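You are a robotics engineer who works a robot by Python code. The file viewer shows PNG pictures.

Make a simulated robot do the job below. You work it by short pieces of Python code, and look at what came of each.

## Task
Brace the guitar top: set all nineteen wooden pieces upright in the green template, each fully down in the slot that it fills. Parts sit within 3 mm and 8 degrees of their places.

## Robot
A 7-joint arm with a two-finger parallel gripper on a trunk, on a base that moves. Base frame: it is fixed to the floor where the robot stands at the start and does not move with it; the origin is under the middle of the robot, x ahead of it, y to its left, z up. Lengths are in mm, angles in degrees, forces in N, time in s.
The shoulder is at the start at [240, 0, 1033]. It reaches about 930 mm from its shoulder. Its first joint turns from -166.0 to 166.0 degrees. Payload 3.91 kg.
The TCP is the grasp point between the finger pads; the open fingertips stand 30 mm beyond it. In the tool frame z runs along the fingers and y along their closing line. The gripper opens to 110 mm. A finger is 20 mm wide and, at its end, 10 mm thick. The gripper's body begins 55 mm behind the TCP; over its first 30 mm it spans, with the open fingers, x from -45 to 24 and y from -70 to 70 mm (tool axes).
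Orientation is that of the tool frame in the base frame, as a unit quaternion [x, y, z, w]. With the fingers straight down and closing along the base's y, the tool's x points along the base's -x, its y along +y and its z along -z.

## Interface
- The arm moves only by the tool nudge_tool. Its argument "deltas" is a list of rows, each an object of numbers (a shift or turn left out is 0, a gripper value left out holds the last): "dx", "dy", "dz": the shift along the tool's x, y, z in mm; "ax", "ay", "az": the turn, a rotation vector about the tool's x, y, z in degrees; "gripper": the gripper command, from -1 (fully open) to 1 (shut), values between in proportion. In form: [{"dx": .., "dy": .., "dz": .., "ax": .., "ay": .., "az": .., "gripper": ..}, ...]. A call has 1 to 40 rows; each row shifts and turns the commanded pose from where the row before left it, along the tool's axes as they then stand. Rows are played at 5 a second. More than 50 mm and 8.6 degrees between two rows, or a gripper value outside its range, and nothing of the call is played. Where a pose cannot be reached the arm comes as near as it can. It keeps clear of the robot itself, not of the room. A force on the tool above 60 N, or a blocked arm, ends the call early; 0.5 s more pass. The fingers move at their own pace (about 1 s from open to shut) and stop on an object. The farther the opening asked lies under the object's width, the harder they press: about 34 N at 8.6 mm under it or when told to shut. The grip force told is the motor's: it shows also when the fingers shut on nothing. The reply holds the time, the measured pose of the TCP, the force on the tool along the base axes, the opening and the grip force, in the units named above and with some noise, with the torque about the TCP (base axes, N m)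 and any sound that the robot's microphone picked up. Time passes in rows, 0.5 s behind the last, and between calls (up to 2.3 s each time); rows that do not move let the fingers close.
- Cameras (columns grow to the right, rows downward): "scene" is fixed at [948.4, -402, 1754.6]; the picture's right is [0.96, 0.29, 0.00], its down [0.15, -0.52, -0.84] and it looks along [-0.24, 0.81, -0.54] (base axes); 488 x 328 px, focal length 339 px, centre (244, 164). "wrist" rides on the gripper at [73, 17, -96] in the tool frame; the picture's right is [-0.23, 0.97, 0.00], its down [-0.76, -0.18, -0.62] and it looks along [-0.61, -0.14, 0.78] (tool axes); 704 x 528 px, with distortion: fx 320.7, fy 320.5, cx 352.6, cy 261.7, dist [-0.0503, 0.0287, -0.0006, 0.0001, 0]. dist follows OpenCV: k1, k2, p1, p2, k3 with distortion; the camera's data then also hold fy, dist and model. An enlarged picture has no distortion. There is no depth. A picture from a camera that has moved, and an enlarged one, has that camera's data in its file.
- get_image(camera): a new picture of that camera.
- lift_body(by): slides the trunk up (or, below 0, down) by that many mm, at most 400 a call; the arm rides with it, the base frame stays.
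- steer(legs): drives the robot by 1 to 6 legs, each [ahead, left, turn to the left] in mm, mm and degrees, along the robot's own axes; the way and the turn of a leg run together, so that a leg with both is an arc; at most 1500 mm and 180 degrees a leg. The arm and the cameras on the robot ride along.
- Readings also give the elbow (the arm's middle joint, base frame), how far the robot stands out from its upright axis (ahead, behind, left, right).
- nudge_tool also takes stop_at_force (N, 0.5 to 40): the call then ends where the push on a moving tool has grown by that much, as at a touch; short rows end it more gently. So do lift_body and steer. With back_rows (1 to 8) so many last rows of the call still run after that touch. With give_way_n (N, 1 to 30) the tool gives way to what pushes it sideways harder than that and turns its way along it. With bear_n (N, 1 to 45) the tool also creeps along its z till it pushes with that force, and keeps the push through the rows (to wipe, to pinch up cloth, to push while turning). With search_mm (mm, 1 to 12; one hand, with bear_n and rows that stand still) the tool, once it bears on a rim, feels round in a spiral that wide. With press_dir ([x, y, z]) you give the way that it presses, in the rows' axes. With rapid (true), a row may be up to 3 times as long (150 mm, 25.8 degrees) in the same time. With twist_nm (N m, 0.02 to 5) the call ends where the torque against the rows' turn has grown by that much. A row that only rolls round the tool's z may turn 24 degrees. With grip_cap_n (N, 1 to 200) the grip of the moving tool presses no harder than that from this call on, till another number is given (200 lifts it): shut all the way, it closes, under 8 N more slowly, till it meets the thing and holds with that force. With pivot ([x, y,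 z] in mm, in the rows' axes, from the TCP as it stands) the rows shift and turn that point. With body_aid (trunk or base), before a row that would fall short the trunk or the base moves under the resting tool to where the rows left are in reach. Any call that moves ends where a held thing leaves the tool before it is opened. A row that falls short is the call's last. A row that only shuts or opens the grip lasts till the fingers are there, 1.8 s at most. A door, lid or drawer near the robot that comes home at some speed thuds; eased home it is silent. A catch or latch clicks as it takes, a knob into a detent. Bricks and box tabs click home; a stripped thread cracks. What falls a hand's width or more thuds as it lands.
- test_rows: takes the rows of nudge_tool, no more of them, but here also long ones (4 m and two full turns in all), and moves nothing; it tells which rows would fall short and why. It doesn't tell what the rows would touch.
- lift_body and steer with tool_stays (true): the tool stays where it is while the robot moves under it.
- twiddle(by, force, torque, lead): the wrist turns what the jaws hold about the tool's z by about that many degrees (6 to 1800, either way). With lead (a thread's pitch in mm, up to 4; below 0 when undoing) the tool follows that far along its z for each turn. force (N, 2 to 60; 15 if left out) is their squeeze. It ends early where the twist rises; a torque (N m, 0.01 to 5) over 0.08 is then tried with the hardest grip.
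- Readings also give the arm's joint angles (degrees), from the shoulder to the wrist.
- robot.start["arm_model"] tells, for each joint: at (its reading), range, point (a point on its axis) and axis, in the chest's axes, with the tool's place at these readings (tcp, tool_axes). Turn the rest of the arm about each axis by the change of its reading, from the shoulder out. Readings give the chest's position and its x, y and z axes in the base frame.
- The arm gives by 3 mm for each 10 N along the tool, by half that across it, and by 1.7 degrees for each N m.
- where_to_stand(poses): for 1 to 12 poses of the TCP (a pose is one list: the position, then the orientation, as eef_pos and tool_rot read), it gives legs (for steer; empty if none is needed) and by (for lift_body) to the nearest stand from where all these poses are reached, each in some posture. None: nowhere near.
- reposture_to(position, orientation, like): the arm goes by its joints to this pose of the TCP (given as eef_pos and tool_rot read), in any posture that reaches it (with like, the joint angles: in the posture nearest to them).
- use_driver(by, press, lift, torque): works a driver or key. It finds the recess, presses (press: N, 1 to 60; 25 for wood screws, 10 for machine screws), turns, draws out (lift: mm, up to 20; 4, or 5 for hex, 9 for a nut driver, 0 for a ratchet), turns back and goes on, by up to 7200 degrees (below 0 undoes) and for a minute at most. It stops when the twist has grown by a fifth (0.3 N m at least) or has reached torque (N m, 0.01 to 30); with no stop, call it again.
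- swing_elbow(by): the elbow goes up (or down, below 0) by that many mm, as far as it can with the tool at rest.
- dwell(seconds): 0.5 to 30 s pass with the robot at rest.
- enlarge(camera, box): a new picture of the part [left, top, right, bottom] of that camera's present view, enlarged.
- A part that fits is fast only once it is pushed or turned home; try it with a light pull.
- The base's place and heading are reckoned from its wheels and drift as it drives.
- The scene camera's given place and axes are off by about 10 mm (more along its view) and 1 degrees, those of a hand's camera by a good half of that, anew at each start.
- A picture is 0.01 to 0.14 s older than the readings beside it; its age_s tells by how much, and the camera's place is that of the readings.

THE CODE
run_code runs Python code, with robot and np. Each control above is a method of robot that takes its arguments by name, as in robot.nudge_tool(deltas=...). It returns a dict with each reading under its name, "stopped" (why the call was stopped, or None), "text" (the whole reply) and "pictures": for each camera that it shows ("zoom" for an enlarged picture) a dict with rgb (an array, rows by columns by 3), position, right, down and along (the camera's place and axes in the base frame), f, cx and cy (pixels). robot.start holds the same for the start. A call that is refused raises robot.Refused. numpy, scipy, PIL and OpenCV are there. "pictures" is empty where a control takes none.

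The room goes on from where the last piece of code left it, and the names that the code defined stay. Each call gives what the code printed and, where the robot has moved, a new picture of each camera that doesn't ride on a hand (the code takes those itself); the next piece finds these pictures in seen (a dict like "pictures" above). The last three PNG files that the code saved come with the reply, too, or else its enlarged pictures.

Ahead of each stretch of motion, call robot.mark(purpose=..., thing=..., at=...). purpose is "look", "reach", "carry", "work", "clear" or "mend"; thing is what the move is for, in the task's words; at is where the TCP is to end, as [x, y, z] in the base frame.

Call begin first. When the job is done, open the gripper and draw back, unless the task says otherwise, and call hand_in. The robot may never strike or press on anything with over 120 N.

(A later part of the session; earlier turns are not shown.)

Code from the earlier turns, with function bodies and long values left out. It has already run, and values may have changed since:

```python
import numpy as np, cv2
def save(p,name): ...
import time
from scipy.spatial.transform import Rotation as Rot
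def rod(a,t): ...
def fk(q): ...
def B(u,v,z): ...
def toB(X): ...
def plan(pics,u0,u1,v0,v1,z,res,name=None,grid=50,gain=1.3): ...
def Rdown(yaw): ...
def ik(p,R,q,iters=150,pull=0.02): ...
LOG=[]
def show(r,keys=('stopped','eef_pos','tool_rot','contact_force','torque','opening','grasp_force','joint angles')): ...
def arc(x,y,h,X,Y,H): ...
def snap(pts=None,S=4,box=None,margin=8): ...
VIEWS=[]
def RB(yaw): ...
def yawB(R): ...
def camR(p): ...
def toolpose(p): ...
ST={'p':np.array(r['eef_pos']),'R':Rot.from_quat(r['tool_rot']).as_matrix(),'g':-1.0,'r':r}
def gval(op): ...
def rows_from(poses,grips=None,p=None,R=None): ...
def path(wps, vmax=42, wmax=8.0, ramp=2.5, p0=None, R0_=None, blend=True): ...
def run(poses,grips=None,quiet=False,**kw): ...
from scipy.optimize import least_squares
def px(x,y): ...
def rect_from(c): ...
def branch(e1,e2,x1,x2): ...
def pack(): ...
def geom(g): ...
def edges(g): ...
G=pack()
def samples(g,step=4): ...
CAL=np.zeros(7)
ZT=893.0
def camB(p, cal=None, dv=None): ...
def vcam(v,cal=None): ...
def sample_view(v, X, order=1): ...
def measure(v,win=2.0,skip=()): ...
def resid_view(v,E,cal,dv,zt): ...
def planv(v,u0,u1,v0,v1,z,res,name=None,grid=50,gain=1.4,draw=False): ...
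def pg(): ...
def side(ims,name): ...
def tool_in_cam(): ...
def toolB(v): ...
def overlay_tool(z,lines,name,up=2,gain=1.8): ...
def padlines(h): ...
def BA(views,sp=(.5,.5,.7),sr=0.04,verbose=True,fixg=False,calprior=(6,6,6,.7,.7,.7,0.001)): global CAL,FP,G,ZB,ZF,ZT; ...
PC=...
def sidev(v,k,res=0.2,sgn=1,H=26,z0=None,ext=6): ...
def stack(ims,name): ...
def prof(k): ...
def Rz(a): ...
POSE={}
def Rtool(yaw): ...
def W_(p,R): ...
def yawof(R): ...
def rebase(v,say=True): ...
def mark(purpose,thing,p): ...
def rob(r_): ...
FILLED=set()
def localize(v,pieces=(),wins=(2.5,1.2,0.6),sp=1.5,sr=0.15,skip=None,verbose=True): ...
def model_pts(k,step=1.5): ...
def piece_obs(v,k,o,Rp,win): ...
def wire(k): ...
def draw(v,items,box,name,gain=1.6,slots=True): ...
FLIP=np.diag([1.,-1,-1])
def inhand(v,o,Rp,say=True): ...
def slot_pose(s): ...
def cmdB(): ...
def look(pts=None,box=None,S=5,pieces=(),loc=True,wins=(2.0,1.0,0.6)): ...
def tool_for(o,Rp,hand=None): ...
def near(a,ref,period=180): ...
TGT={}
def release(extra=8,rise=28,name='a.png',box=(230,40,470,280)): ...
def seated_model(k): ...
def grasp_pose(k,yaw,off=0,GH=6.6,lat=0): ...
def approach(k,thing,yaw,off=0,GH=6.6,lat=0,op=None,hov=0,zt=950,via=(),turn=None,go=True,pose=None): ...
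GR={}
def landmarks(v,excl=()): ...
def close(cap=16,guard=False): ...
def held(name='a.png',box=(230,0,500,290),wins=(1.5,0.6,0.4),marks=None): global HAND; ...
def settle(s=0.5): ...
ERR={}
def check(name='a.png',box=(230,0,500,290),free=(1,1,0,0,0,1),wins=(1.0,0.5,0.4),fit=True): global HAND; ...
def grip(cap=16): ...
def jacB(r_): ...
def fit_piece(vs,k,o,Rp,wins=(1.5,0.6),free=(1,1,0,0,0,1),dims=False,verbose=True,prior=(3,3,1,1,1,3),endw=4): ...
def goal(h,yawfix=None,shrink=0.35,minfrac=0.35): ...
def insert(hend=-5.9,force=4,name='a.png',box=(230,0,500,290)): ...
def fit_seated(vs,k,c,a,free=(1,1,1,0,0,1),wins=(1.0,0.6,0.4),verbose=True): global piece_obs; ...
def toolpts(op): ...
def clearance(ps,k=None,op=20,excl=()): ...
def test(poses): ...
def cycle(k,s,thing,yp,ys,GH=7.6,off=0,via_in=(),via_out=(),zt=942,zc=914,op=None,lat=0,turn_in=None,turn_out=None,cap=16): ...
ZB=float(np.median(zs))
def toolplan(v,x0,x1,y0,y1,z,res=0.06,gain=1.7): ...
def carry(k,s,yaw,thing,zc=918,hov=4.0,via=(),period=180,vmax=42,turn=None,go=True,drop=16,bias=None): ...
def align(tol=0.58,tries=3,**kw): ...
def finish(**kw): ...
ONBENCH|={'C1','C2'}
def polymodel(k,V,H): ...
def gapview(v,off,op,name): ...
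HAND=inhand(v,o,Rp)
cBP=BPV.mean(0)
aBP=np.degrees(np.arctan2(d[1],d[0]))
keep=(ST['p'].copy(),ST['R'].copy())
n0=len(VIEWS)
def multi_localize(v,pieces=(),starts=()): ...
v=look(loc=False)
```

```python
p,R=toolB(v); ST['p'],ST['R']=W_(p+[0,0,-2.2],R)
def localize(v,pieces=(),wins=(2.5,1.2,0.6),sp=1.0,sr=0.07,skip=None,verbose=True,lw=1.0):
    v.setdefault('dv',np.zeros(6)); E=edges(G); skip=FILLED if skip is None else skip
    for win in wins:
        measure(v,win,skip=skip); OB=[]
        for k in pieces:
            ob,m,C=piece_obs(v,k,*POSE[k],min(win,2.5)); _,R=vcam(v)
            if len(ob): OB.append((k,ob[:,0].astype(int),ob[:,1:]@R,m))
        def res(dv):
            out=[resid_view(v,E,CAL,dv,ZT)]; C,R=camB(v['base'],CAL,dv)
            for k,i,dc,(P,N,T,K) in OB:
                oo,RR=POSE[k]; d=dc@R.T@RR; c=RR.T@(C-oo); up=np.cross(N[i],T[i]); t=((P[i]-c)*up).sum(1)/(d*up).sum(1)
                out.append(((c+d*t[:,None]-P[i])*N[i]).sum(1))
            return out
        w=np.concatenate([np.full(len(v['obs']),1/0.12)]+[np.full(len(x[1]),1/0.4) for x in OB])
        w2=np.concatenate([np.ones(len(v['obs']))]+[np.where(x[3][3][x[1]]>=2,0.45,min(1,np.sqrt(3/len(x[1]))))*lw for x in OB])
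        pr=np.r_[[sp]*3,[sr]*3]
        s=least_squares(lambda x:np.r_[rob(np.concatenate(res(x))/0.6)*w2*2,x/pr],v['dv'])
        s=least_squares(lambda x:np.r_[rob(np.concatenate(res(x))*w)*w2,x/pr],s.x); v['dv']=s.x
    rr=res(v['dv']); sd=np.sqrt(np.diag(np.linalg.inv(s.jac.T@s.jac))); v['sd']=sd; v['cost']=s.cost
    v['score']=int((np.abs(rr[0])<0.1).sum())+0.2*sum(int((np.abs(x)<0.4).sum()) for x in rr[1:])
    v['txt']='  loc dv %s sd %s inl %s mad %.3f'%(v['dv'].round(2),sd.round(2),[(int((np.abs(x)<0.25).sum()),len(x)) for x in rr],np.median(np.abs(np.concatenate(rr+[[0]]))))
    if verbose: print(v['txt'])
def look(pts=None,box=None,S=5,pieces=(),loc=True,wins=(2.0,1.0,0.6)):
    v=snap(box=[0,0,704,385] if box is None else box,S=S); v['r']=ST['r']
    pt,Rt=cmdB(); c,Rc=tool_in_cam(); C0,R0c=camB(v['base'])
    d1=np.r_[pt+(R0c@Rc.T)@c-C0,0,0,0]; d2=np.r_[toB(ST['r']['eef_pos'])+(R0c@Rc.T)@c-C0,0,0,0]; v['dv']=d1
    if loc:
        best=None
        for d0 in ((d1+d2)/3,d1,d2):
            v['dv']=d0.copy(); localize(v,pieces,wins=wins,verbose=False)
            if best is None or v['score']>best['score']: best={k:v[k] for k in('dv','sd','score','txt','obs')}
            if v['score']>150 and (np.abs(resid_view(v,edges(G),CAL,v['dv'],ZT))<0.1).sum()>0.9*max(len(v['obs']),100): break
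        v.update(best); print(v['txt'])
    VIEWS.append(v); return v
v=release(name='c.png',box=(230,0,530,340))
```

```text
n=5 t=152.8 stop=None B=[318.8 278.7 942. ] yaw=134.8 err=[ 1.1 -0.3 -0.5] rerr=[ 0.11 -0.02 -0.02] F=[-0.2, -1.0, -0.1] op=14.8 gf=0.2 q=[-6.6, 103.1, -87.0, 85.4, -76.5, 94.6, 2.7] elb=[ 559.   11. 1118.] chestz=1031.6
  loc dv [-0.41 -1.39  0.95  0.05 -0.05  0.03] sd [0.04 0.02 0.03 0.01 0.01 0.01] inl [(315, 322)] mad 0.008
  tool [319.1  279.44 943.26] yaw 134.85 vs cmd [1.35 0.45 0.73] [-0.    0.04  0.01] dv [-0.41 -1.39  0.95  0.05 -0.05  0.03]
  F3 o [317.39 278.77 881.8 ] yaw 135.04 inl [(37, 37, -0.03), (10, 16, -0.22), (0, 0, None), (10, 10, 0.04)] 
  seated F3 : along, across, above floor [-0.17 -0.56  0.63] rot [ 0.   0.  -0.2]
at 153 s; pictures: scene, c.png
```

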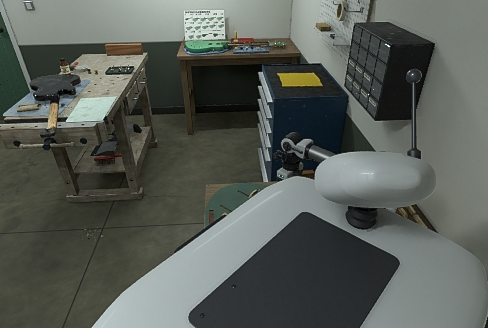

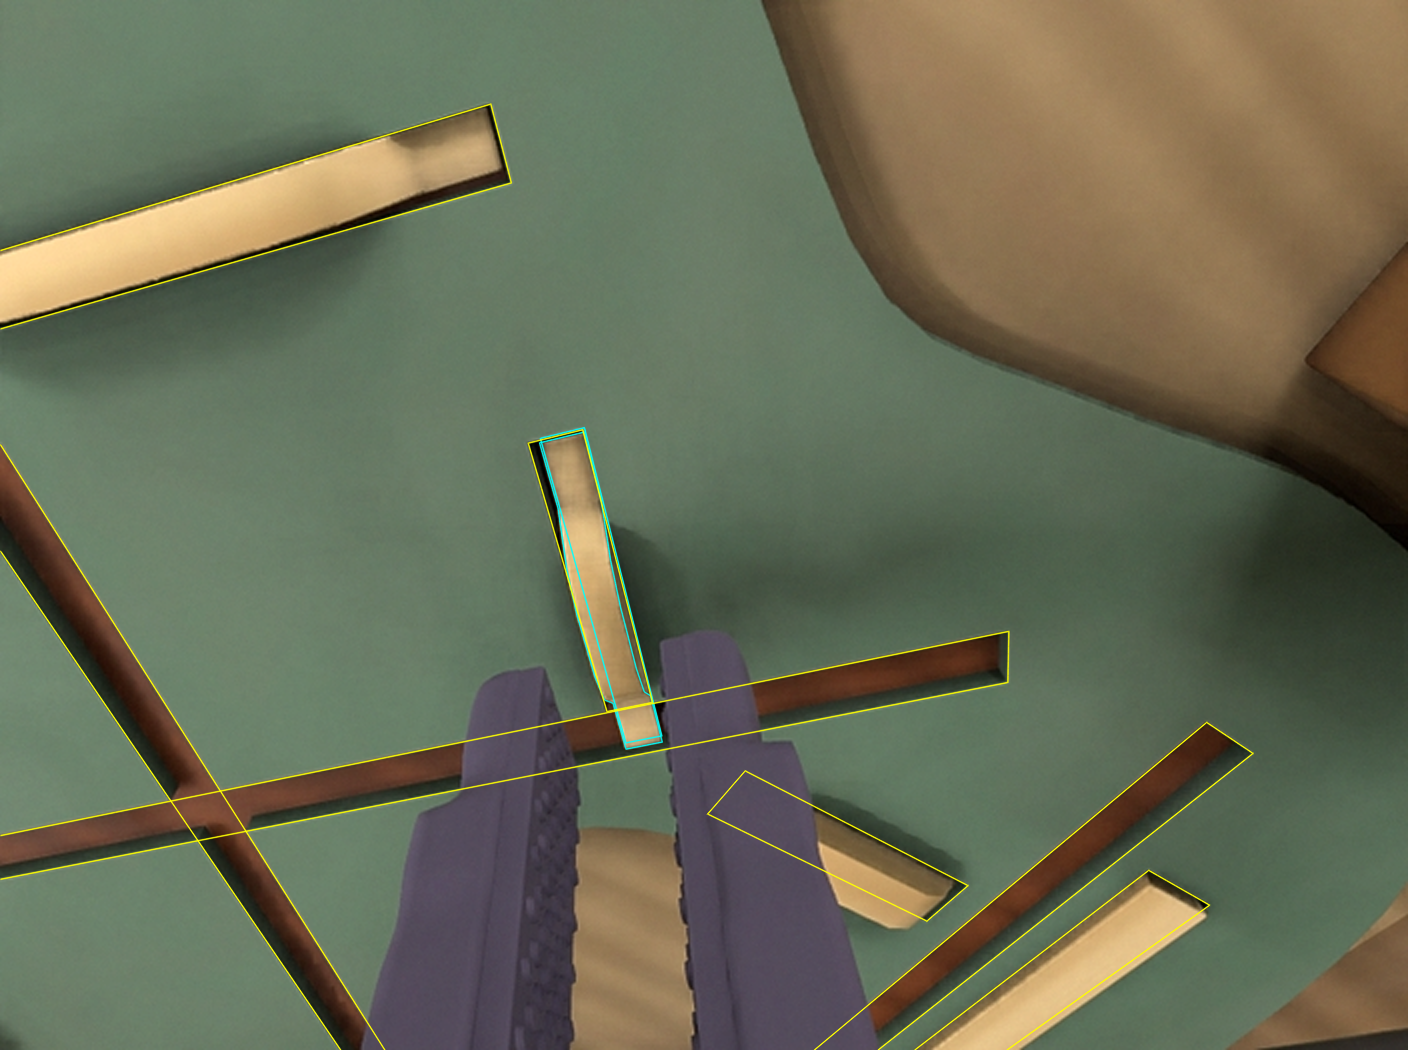

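```python
bv=[i for i,v in enumerate(VIEWS) if toolB(v)[0][0]>540 or i==1]; bv=[i for i in bv if i not in(11,)]; print(bv,n0)
def benchBA(ids,names,wins=(1.5,0.8,0.5)):
    global ZB
    E=edges(G)
    for win in wins:
        OB=[]
        for vi,i in enumerate(ids):
            v=VIEWS[i]; _,R=vcam(v)
            for ki,k in enumerate(names):
                ob,m,C=piece_obs(v,k,*POSE[k],win)
                if len(ob)>2:
                    idx=ob[:,0].astype(int); keep=(m[3][idx]>=2)|(np.arange(len(idx))%3==0); OB.append((vi,ki,idx[keep],(ob[:,1:]@R)[keep],m))
        x0=np.r_[np.concatenate([VIEWS[i]['dv'] for i in ids]),np.concatenate([[POSE[k][0][0],POSE[k][0][1],yawof(POSE[k][1])] for k in names]),ZB]; nv=6*len(ids)
        def f(x,raw=False):
            out=[];cams=[];rw=[]
            for vi,i in enumerate(ids):
                dv=x[6*vi:6*vi+6]; cams.append(camB(VIEWS[i]['base'],CAL,dv)); out+=[dv[:3]/0.9,dv[3:]/0.06]
                if len(VIEWS[i].get('obs',[])): out.append(rob(resid_view(VIEWS[i],E,CAL,dv,ZT)/0.06)*0.5)
            for vi,ki,i,dc,(P,N,T,K) in OB:
                C,R=cams[vi]; q=x[nv+3*ki:nv+3*ki+3]; RR=Rz(q[2]); d=dc@R.T@RR; c=RR.T@(C-np.r_[q[:2],x[-1]]); up=np.cross(N[i],T[i]); t=((P[i]-c)*up).sum(1)/(d*up).sum(1)
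                r_=((c+d*t[:,None]-P[i])*N[i]).sum(1); rw.append(r_); out.append(rob(r_/(win/4))*0.4)
            return rw if raw else np.concatenate(out)
        s=least_squares(f,x0,x_scale='jac',max_nfev=25); x=s.x; ZB=x[-1]
        for vi,i in enumerate(ids): VIEWS[i]['dv']=x[6*vi:6*vi+6].copy()
        for ki,k in enumerate(names): q=x[nv+3*ki:nv+3*ki+3]; POSE[k]=(np.r_[q[:2],ZB],Rz(q[2]))
        print('win',win,'mad',np.median(np.abs(np.concatenate(f(x,True)))).round(3),'ZB',round(ZB,2))
    for i in ids: print(i,toolB(VIEWS[i])[0].round(2),VIEWS[i]['dv'].round(2))
    for k in names: print(k,POSE[k][0].round(2),round(yawof(POSE[k][1]),2))
VIEWS[n0]['dv']=np.array([0,0,0.3,0,0,0.])
for i in bv:
    if i>3: localize(VIEWS[i],sorted(ONBENCH),wins=(2.0,1.0),verbose=False,skip={'shN','pop'})
t0=time.time(); benchBA(bv,sorted(ONBENCH)); print(time.time()-t0)
side([planv(VIEWS[i],780,870,230,330,ZB,0.15,grid=10,gain=1.8) for i in (2,n0)],'a.png'); print(vcam(VIEWS[2])[0],vcam(VIEWS[n0])[0])
```

```text
[1, 2, 3, 4, 12, 13, 17, 22, 31, 38, 45, 65] 65
win 1.5 mad 0.069 ZB 860.22
win 0.8 mad 0.062 ZB 860.24
win 0.5 mad 0.055 ZB 860.26
1 [ 379.84  151.6  1109.95] [ 0.51 -0.41  1.53  0.01  0.07  0.05]
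2 [ 591.69  234.72 1034.36] [-0.48  0.91 -0.65 -0.09  0.01 -0.01]
3 [591.06 238.62 917.34] [ 1.08 -0.3  -0.01 -0.02  0.   -0.02]
4 [591.61 238.13 897.09] [-1.28 -0.13  0.81  0.05 -0.02  0.01]
12 [554.11 156.6  906.22] [-0.22 -0.67  0.3   0.02  0.03 -0.05]
13 [556.36 157.11 892.87] [-0.22  1.3  -0.44 -0.04  0.02 -0.01]
17 [594.33  88.68 895.76] [ 0.28 -0.01 -0.6  -0.02 -0.04 -0.05]
22 [576.13  22.72 899.89] [ 0.69  2.43 -0.89  0.04 -0.02  0.  ]
31 [557.93 353.89 898.45] [-0.73  0.08 -0.27  0.01 -0.06 -0.04]
38 [595.85 342.6  894.56] [-0.38 -0.28  1.19  0.02  0.01  0.  ]
45 [637.71 306.96 897.34] [ 1.26  0.39  0.54  0.03 -0.06  0.  ]
65 [744.85 268.1  894.87] [-1.46 -0.56  0.33  0.04  0.    0.02]
C1 [739.48   4.36 860.26] 0.76
F6 [757.14  65.68 860.26] 116.74
S2 [759.44 192.4  860.26] 93.56
T1 [671.08 179.78 860.26] 90.64
TR [645.28 109.72 860.26] 90.22
X1 [795.29 215.85 860.26] 90.19
X2 [707.58 220.42 860.26] 91.91
57.71525835990906
[ 593.87547295  310.30963665 1123.14997647] [774.93154548 338.03345898 983.22166269]
at 153 s; pictures: a.png
```

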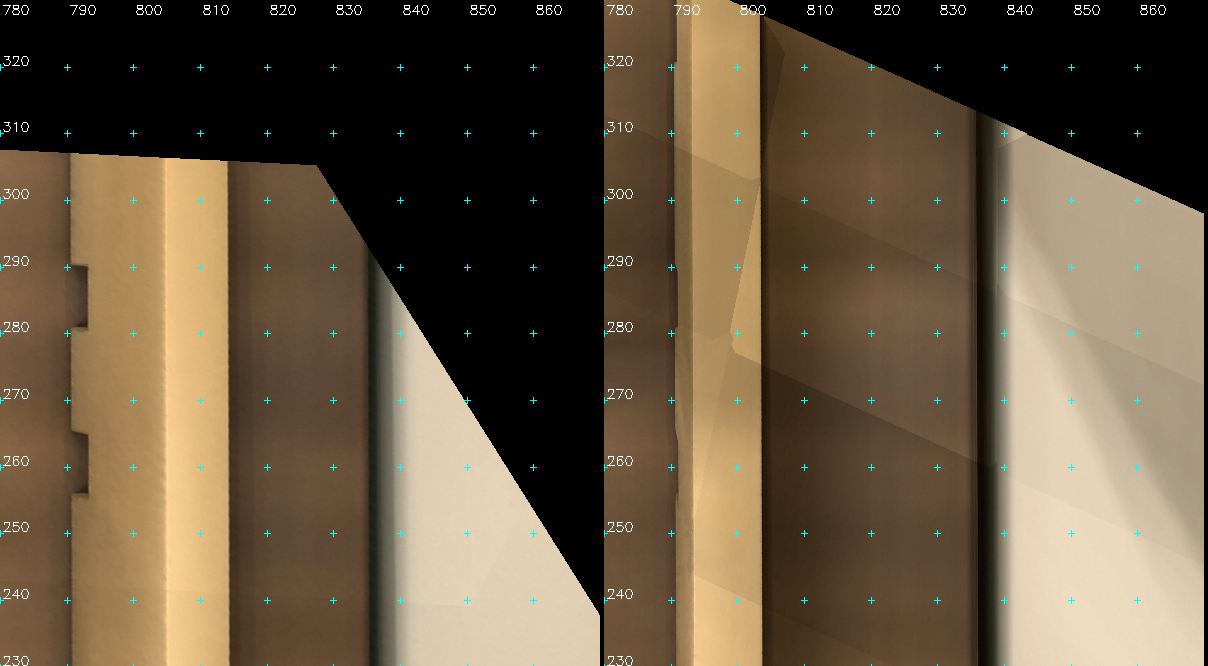

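```python
def noroll(Rh):
    rv=Rot.from_matrix(Rh@FLIP).as_rotvec(); rv[0]=0; return Rot.from_rotvec(rv).as_matrix()@FLIP
def fit_hand(v,k,hand,wins=(1.0,0.5,0.4),zfix=True,thr=0.5):
    pt,Rt=toolB(v); t,Rh=hand; Rh=noroll(Rh)
    o,Rp=fit_piece(v,k,pt+Rt@t,Rt@Rh,wins=wins,verbose=False); t,Rh=inhand(v,o,Rp,False)
    if zfix:
        xm=min(PC[k][3]/2+t[0],70)/2+5; ym=t[1]+(xm-t[0])*Rh[1,0]
        dz=(ym+0.08)/((15.5+PC[k][4]/2)/115)
        print('  side offset says depth %+.2f'%dz)
        if abs(dz)>thr:
            dz=float(np.clip(dz*0.85,-2.5,2.5)); t=t+[-(74-min(t[0]+PC[k][3]/2,74))*dz/125,-dz*0.15,dz]
    o,Rp=fit_piece(v,k,pt+Rt@t,Rt@Rh,wins=(0.6,0.4)); return o,Rp,inhand(v,o,Rp)
def held(name='a.png',box=(230,0,500,290),wins=(1.5,0.6,0.4),marks=None,zfix=True):
    global HAND
    k=GR['k']; ONBENCH.discard(k); v=look(pieces=sorted(ONBENCH) if marks is None else marks,wins=(2.5,1.2,0.6)); rebase(v)
    pt,Rt=toolB(v); o,Rp=POSE[k]; a=yawof(Rt); Rq=Rz(a); d=Rt.T@(o-pt)
    print('  by survey: in hand',d.round(2))
    o,Rp,HAND=fit_hand(v,k,(np.array([d[0],-0.08,d[2]]),Rt.T@Rq),wins,zfix,thr=0.8)
    draw(v,[(k,o,Rp)],box,name,slots=False); return v
def check(name='a.png',box=(230,0,500,290),free=None,wins=(1.0,0.5,0.4),fit=True,zfix=False):
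    global HAND
    v=look(); k=TGT['k']; pt,Rt=toolB(v); t,Rh=HAND; o,Rp=pt+Rt@t,Rt@Rh
    if fit and free is not None: o,Rp=fit_piece(v,k,o,Rp,wins=wins,free=free); HAND=inhand(v,o,Rp)
    elif fit: o,Rp,HAND=fit_hand(v,k,HAND,wins,zfix,thr=0.8)
    rebase(v)
    Rs=Rz(TGT['a']); e=Rs.T@(o-np.r_[TGT['c'],ZT]); rv=np.degrees(Rot.from_matrix(Rs.T@Rp).as_rotvec()); L,W=PC[k][3:5]
    ends=e[1]+np.array([1,-1])*L/2*np.radians(rv[2]); al=abs(e[0])+W/2*abs(np.radians(rv[2]))
    ERR.update(e=e,rv=rv,worst=max(al,np.abs(ends).max()),ends=ends,hends=e[2]-np.array([1,-1])*L/2*np.radians(rv[1]))
    print('  off along, across, up',e.round(2),'rot',rv.round(2),'across at ends',ends.round(2),'end heights',ERR['hends'].round(1),'WORST %.2f'%ERR['worst'],'F',ST['r']['contact_force'])
    if name: draw(v,[(k,o,Rp)],box,name)
    return v
def align(tol=0.58,tries=3,**kw):
    for i in range(tries):
        if ST['r']['contact_force'][2]>2.8: print('TOUCHING'); return False
        if ERR['worst']<=tol: return True
        h0=ERR['e'][2]; h1=max(h0*0.5,min(1.6,h0-0.1))
        g=W_(*goal(h1)); run([W_(*goal(h0-0.6*(h0-h1))),g,g,g],quiet=True); check(**kw)
    return ERR['worst']<=tol+0.05
def cycle(k,s,thing,yp,ys,GH=6.3,off=0,via_in=(),via_out=(),zt=942,zc=914,op=None,lat=0,turn_in=None,turn_out=None,cap=16):
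    r=approach(k,thing,yp,GH=GH,off=off,zt=zt,via=via_in,op=op,lat=lat,turn=turn_in); assert r is not None and not r['stopped']
    r=grip(cap); v=held('a.png'); assert abs(r['opening']-PC[k][4])<2 and abs(HAND[0][1])<0.6 and abs(HAND[0][2]-30-GH)<2.6
    r=carry(k,s,ys,thing,zc=zc,via=via_out,turn=turn_out,hov=5.0); assert r is not None and not r['stopped']
    v=check(name='a.png',zfix=True); return finish()
cycle('S2','shS','sound-hole brace',94,180,GH=6.5,op=23,zt=945)
```

```text
clearance {'TB': 175.2, 'NB': 49.6, 'wall': 21.9, 'cab': 110.7}
n=14 t=156.0 stop=None B=[758.5 192.6 898.9] yaw=93.6 err=[-1.   0.2  2.1] rerr=[-0.03 -0.25  0.07] F=[-0.2, -0.3, 1.3] op=22.8 gf=0.0 q=[31.4, 99.0, -90.9, 73.9, -81.3, 91.8, -6.4] elb=[ 704. -165. 1087.] chestz=1031.6
n=1 t=157.6 stop=None B=[758.4 192.6 898.9] yaw=93.6 err=[-1.1  0.2  2.1] rerr=[-0.03 -0.25  0.07] F=[0.0, -0.2, 0.1] op=10.2 gf=13.7 q=[31.4, 99.0, -90.9, 74.0, -81.3, 91.8, -6.4] elb=[ 704. -165. 1087.] chestz=1031.6
  loc dv [-0.36 -1.16  0.48 -0.03 -0.    0.  ] sd [0.23 0.27 0.22 0.06 0.06 0.06] inl [(0, 0), (41, 46), (219, 292), (124, 227), (301, 309), (198, 247)] mad 0.091
  tool [758.14 193.69 899.24] yaw 93.72 vs cmd [-1.3   1.29  2.48] [-0.14 -0.1   0.16] dv [-0.36 -1.16  0.48 -0.03 -0.    0.  ]
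  by survey: in hand [-1.27  1.15 38.99]
  side offset says depth -0.15
  S2 o [758.25 192.54 860.26] yaw 93.93 inl [(21, 22, -0.02), (15, 21, 0.01), (10, 10, 0.0), (0, 5, 0.28)] 
  in hand [-1.05 -0.04 38.99] [-0.    0.15 -0.21]
  clearance {'TB': 66.7, 'NB': 128.4, 'wall': 23.2, 'cab': 122.1}
n=21 t=161.9 stop=None B=[385.2 142.7 928.4] yaw=-180.0 err=[ 0.8 -1.9 -1.1] rerr=[0.17 0.18 0.01] F=[-0.2, -0.4, 0.6] op=10.2 gf=14.2 q=[17.0, 100.9, -80.8, 117.3, -76.3, 93.0, -33.8] elb=[ 667.  -85. 1105.] chestz=1031.2
  loc dv [ 0.28 -0.2   0.57 -0.01  0.    0.07] sd [0.05 0.09 0.06 0.02 0.02 0.02] inl [(193, 193)] mad 0.014
  side offset says depth +0.09
  S2 o [385.59 143.21 889.38] yaw -179.86 inl [(18, 19, -0.0), (17, 19, 0.02), (10, 10, 0.01), (2, 5, 0.32)] 
  in hand [-1.06 -0.02 38.99] [ 0.    0.15 -0.13]
  tool [384.51 143.14 928.36] yaw -180.00 vs cmd [ 0.12 -1.41 -1.14] [ 0.13  0.12 -0.02] dv [ 0.28 -0.2   0.57 -0.01  0.    0.07]
  off along, across, up [-0.04  1.3   3.85] rot [-0.13 -0.12 -0.09] across at ends [1.26 1.35] end heights [3.9 3.8] WORST 1.35 F [-0.2, -0.4, 0.6]
  loc dv [ 0.05 -0.01 -0.27 -0.03  0.02 -0.02] sd [0.05 0.1  0.06 0.02 0.02 0.02] inl [(184, 184)] mad 0.012
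  S2 o [385.75 144.16 887.34] yaw -179.87 inl [(18, 19, -0.01), (17, 20, 0.02), (10, 10, 0.0), (2, 5, 0.31)] 
  in hand [-1.06 -0.02 38.99] [ 0.    0.15 -0.11]
  tool [384.67 144.08 926.32] yaw -179.98 vs cmd [ 0.19 -0.01 -0.11] [ 0.02 -0.    0.01] dv [ 0.05 -0.01 -0.27 -0.03  0.02 -0.02]
  off along, across, up [-0.2   0.35  1.82] rot [-0.15 -0.12 -0.1 ] across at ends [0.3 0.4] end heights [1.9 1.8] WORST 0.40 F [-0.2, 0.1, 0.9]
n=7 t=164.2 stop=stopped in row 4: the force on the tool changed by as much as was asked; the commanded pose now lies on the row's line, as far along as the tool got B=[386.1 143.7 924.4] yaw=-180.0 err=[ 1.5 -0.5  5.8] rerr=[0.07 0.01 0.02] F=[0.0, 0.0, -0.3] op=10.2 gf=13.4 q=[16.9, 100.7, -81.3, 117.2, -76.7, 92.7, -33.9] elb=[ 666.  -85. 1104.] chestz=1031.2
  loc dv [ 1.53 -0.33  1.09  0.07  0.04 -0.01] sd [0.05 0.09 0.06 0.02 0.02 0.02] inl [(185, 185)] mad 0.013
  tool [385.15 144.07 924.72] yaw 180.00 vs cmd [-0.91  0.33  0.32] [-0.1  -0.01 -0.04] dv [ 1.53 -0.33  1.09  0.07  0.04 -0.01]
  off along, across, up [-0.7   0.38  0.21] rot [-0.12 -0.09 -0.12] across at ends [0.32 0.44] end heights [0.3 0.2] WORST 0.71 F [0.0, 0.0, -0.3]
NOT DOWN
at 164 s; pictures: scene, a.png, b.png
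```

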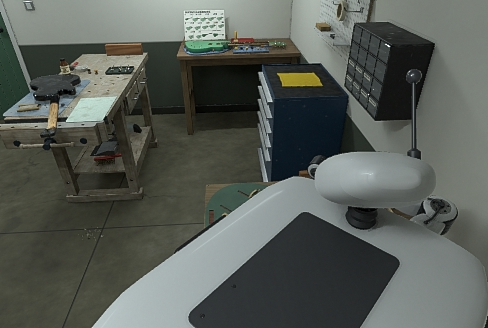

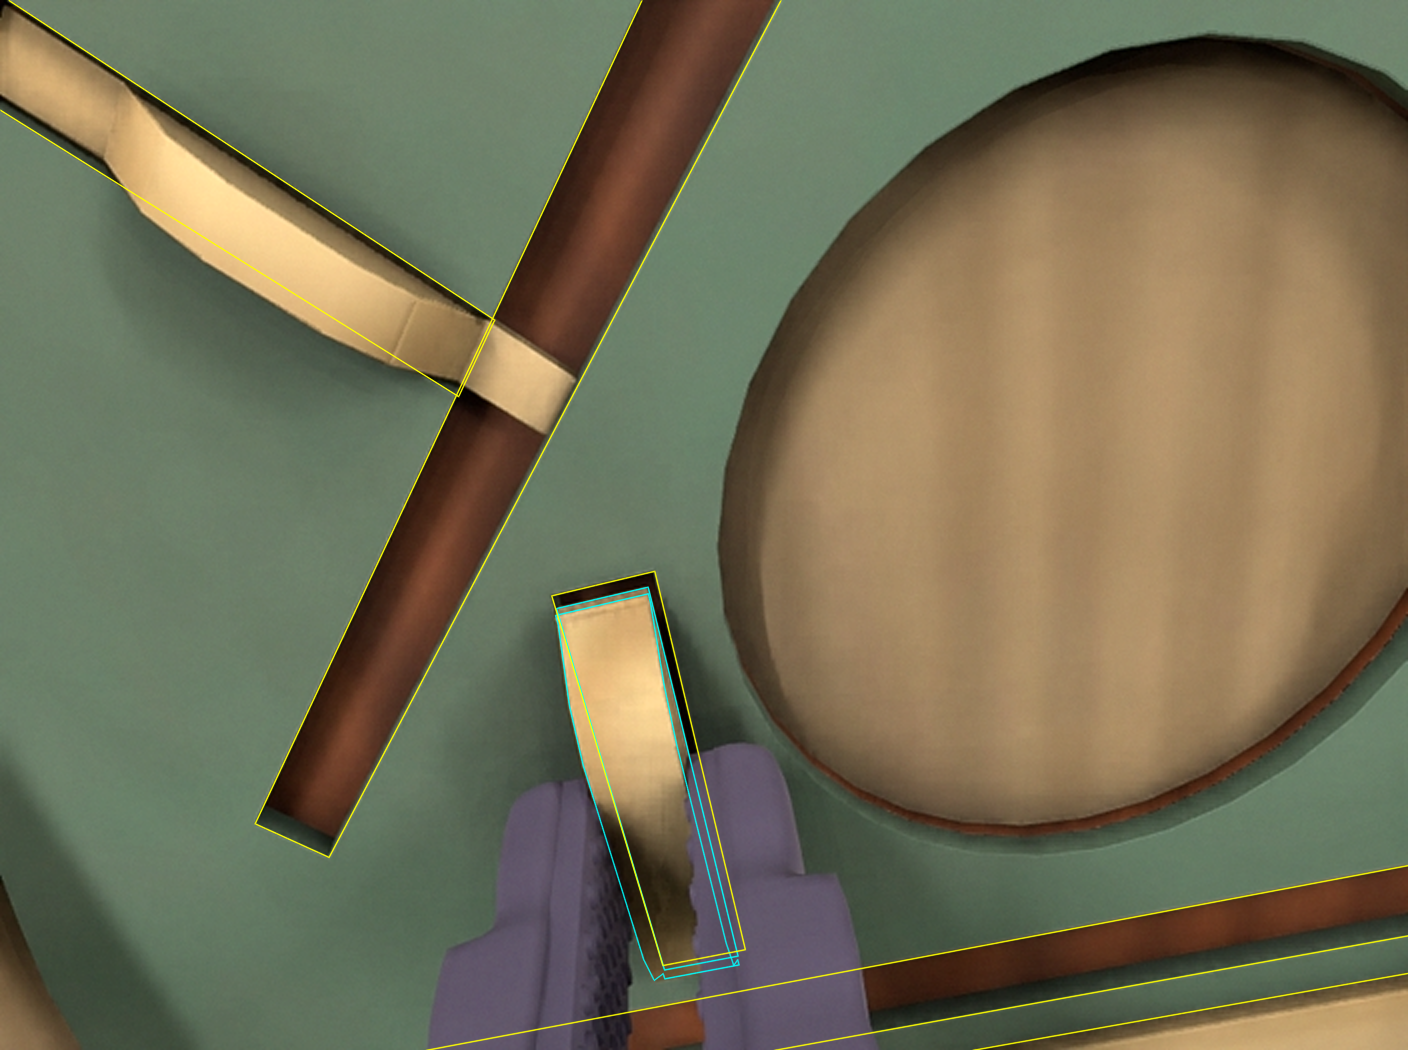

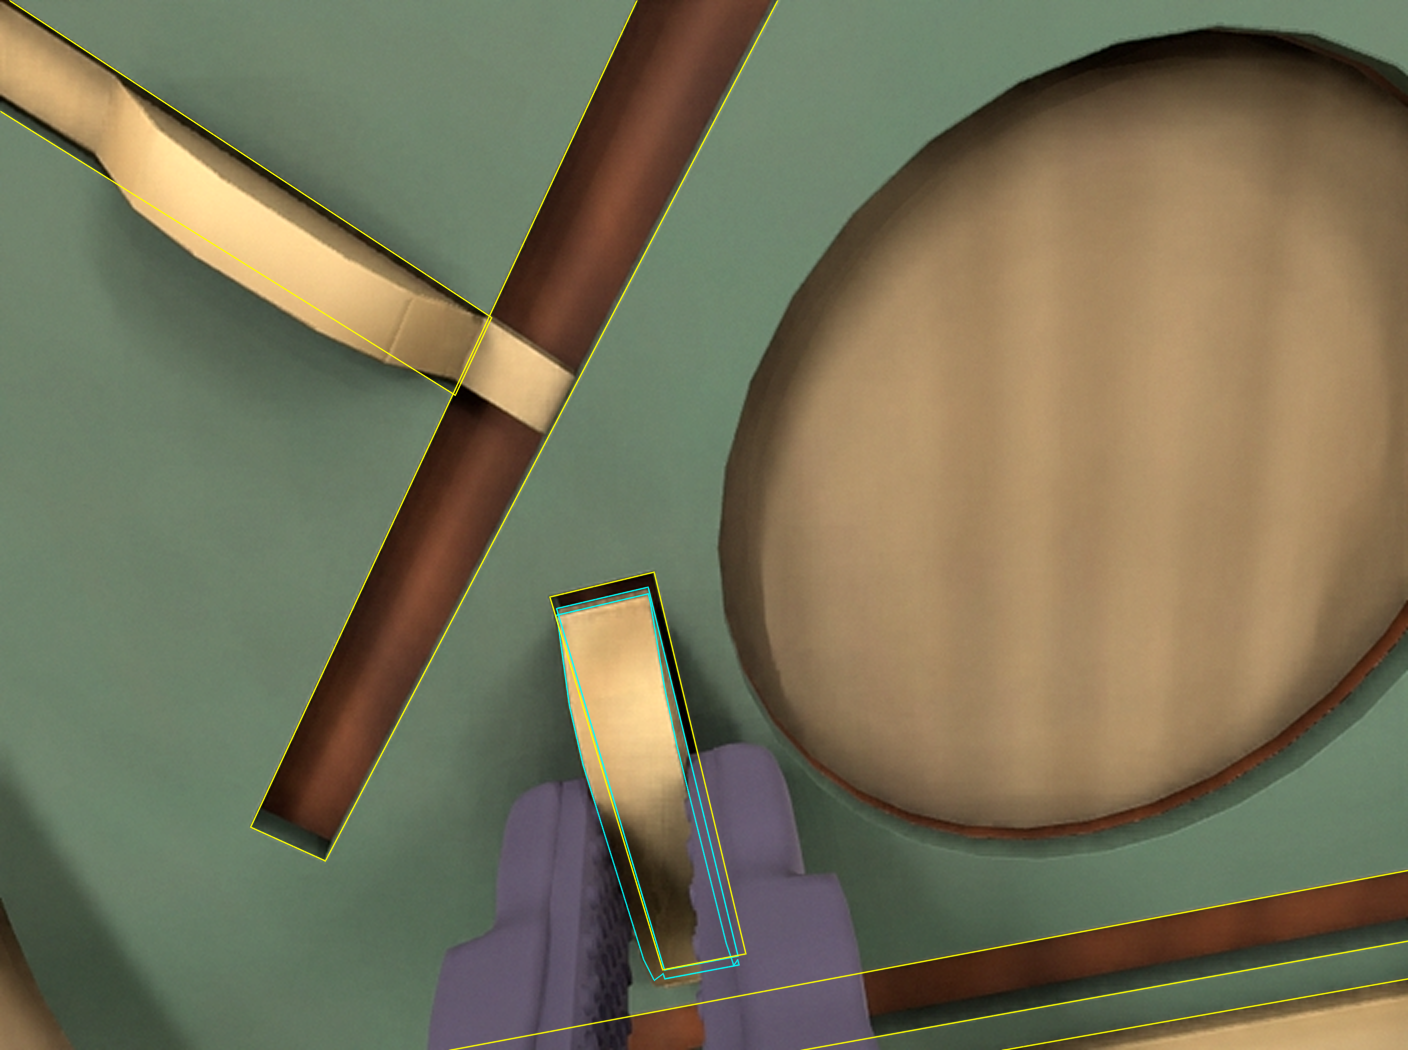

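```python
v=check(free=(1,1,0,0,1,1),name=None)
g=W_(*goal(ERR['e'][2]+0.3,shrink=0.2)); run([g,g,g]); v=check(fit=False,name=None)
if ERR['worst']<0.55: v=insert(name='b.png')
```

```text
loc dv [ 1.53 -0.33  1.09  0.07  0.04 -0.01] sd [0.05 0.09 0.06 0.02 0.02 0.02] inl [(185, 186)] mad 0.014
  S2 o [386.48 144.06 885.74] yaw 179.78 inl [(18, 20, -0.01), (15, 19, 0.01), (10, 10, 0.0), (0, 0, None)] 
  in hand [-1.29 -0.09 38.99] [-0.   -0.28  0.21]
  tool [385.15 144.07 924.72] yaw 180.00 vs cmd [-0.  0. -0.] [-0. -0. -0.] dv [ 1.53 -0.33  1.09  0.07  0.04 -0.01]
  off along, across, up [-0.93  0.45  0.21] rot [-0.12  0.33 -0.45] across at ends [0.23 0.67] end heights [0.1 0.4] WORST 0.97 F [0.0, 0.0, -0.3]
n=3 t=164.8 stop=None B=[383.9 144.6 925.4] yaw=-180.0 err=[-0.5  0.2  0.4] rerr=[ 0.09  0.05 -0.29] F=[-0.2, 0.3, -0.2] op=10.2 gf=14.0 q=[16.7, 100.8, -81.2, 117.0, -76.6, 92.8, -33.9] elb=[ 664.  -83. 1101.] chestz=1031.2
  loc dv [ 0.32  1.41  0.05  0.03  0.05 -0.  ] sd [0.05 0.1  0.06 0.02 0.02 0.02] inl [(184, 184)] mad 0.011
  tool [384.25 145.09 925.74] yaw -179.99 vs cmd [-0.15  0.67  0.72] [ 0.02  0.03 -0.31] dv [ 0.32  1.41  0.05  0.03  0.05 -0.  ]
  off along, across, up [-0.02 -0.59  1.23] rot [-0.14  0.3  -0.43] across at ends [-0.8  -0.38] end heights [1.1 1.4] WORST 0.80 F [-0.2, 0.3, -0.2]
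at 165 s; pictures: scene, 2689_zoom.png, 2690_zoom.png, 2691_zoom.png
```

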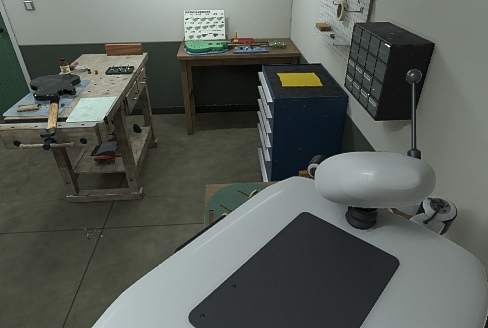

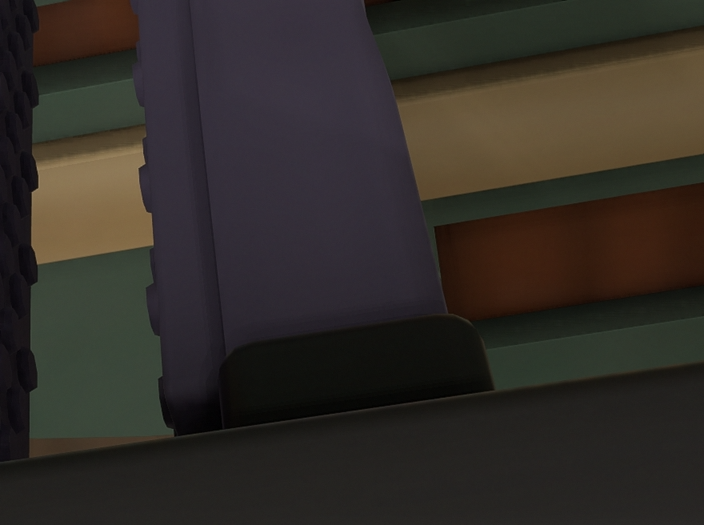

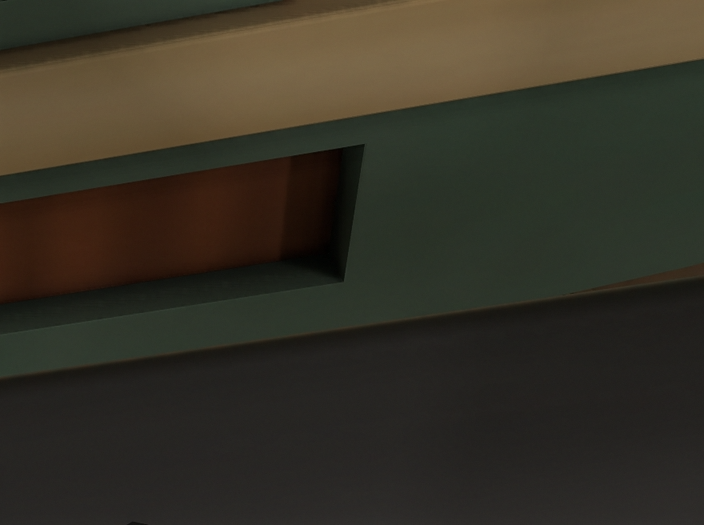

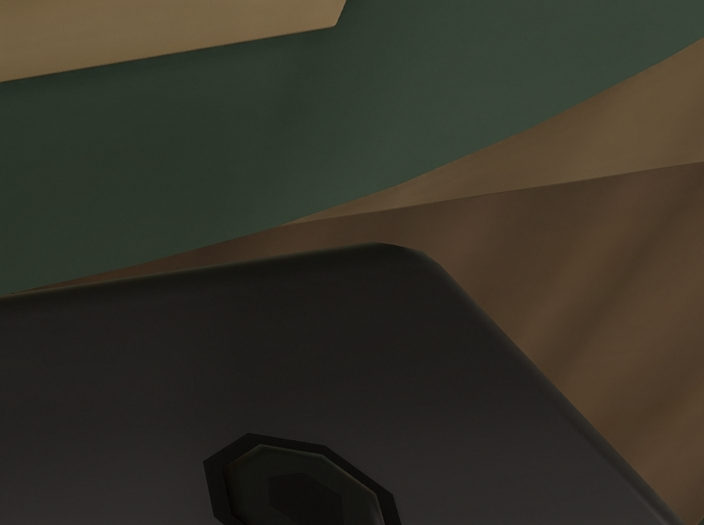

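```python
HAND=(np.array([-1.25,-0.05,38.99]),FLIP.copy())
r=run([W_(*goal(h,yawfix=False,shrink=0.5,minfrac=0.2)) for h in (0.6,-0.6,-2.2,-3.6,-4.6,-5.4,-5.9)],stop_at_force=4); keep=(ST['p'].copy(),ST['R'].copy())
v=check(fit=False,name='b.png')
if not r['stopped']: ST['p'],ST['R']=keep
if ERR['e'][2]<-3: v=release(name='c.png',box=(230,0,530,340))
```

```text
n=7 t=166.7 stop=stopped in row 7: the force on the tool changed by as much as was asked; the commanded pose now lies on the row's line, as far along as the tool got B=[385.6 144.9 919. ] yaw=-180.0 err=[ 1.4 -0.1  0.4] rerr=[0.08 0.02 0.02] F=[0.9, -0.6, 0.7] op=10.2 gf=13.7 q=[16.7, 100.4, -81.7, 117.2, -77.1, 92.4, -33.8] elb=[ 662.  -84. 1102.] chestz=1031.2
  loc dv [-1.04  0.12 -1.14  0.06  0.02 -0.06] sd [0.05 0.09 0.06 0.02 0.02 0.02] inl [(181, 183)] mad 0.012
  tool [384.32 145.05 920.75] yaw -179.99 vs cmd [-1.31  0.19  1.75] [-0.09  0.02 -0.02] dv [-1.04  0.12 -1.14  0.06  0.02 -0.06]
  off along, across, up [-0.04 -0.58 -3.76] rot [-0.13  0.02 -0.22] across at ends [-0.69 -0.48] end heights [-3.8 -3.8] WORST 0.69 F [0.9, -0.6, 0.7]
n=5 t=168.2 stop=None B=[383.5 142.5 947.3] yaw=-180.0 err=[-0.9 -2.6 -1.5] rerr=[0.1  0.02 0.02] F=[-0.3, 0.0, -0.1] op=19.1 gf=0.0 q=[16.7, 102.3, -78.9, 116.1, -74.2, 94.3, -34.0] elb=[ 660.  -86. 1115.] chestz=1031.2
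  loc dv [ 0.53  0.46  0.7  -0.01  0.03 -0.01] sd [0.07 0.11 0.06 0.03 0.02 0.02] inl [(198, 199)] mad 0.009
  tool [383.38 143.98 947.54] yaw -179.99 vs cmd [-0.95 -1.07 -1.21] [ 0.03 -0.04  0.  ] dv [ 0.53  0.46  0.7  -0.01  0.03 -0.01]
  S2 o [385.64 145.07 881.47] yaw -179.82 inl [(33, 34, -0.0), (0, 0, None), (0, 0, None), (4, 8, -0.22)] 
  seated S2 : along, across, above floor [-0.1  -0.56  0.3 ] rot [ 0.    0.   -0.05]
at 168 s; pictures: scene, b.png, c.png
```

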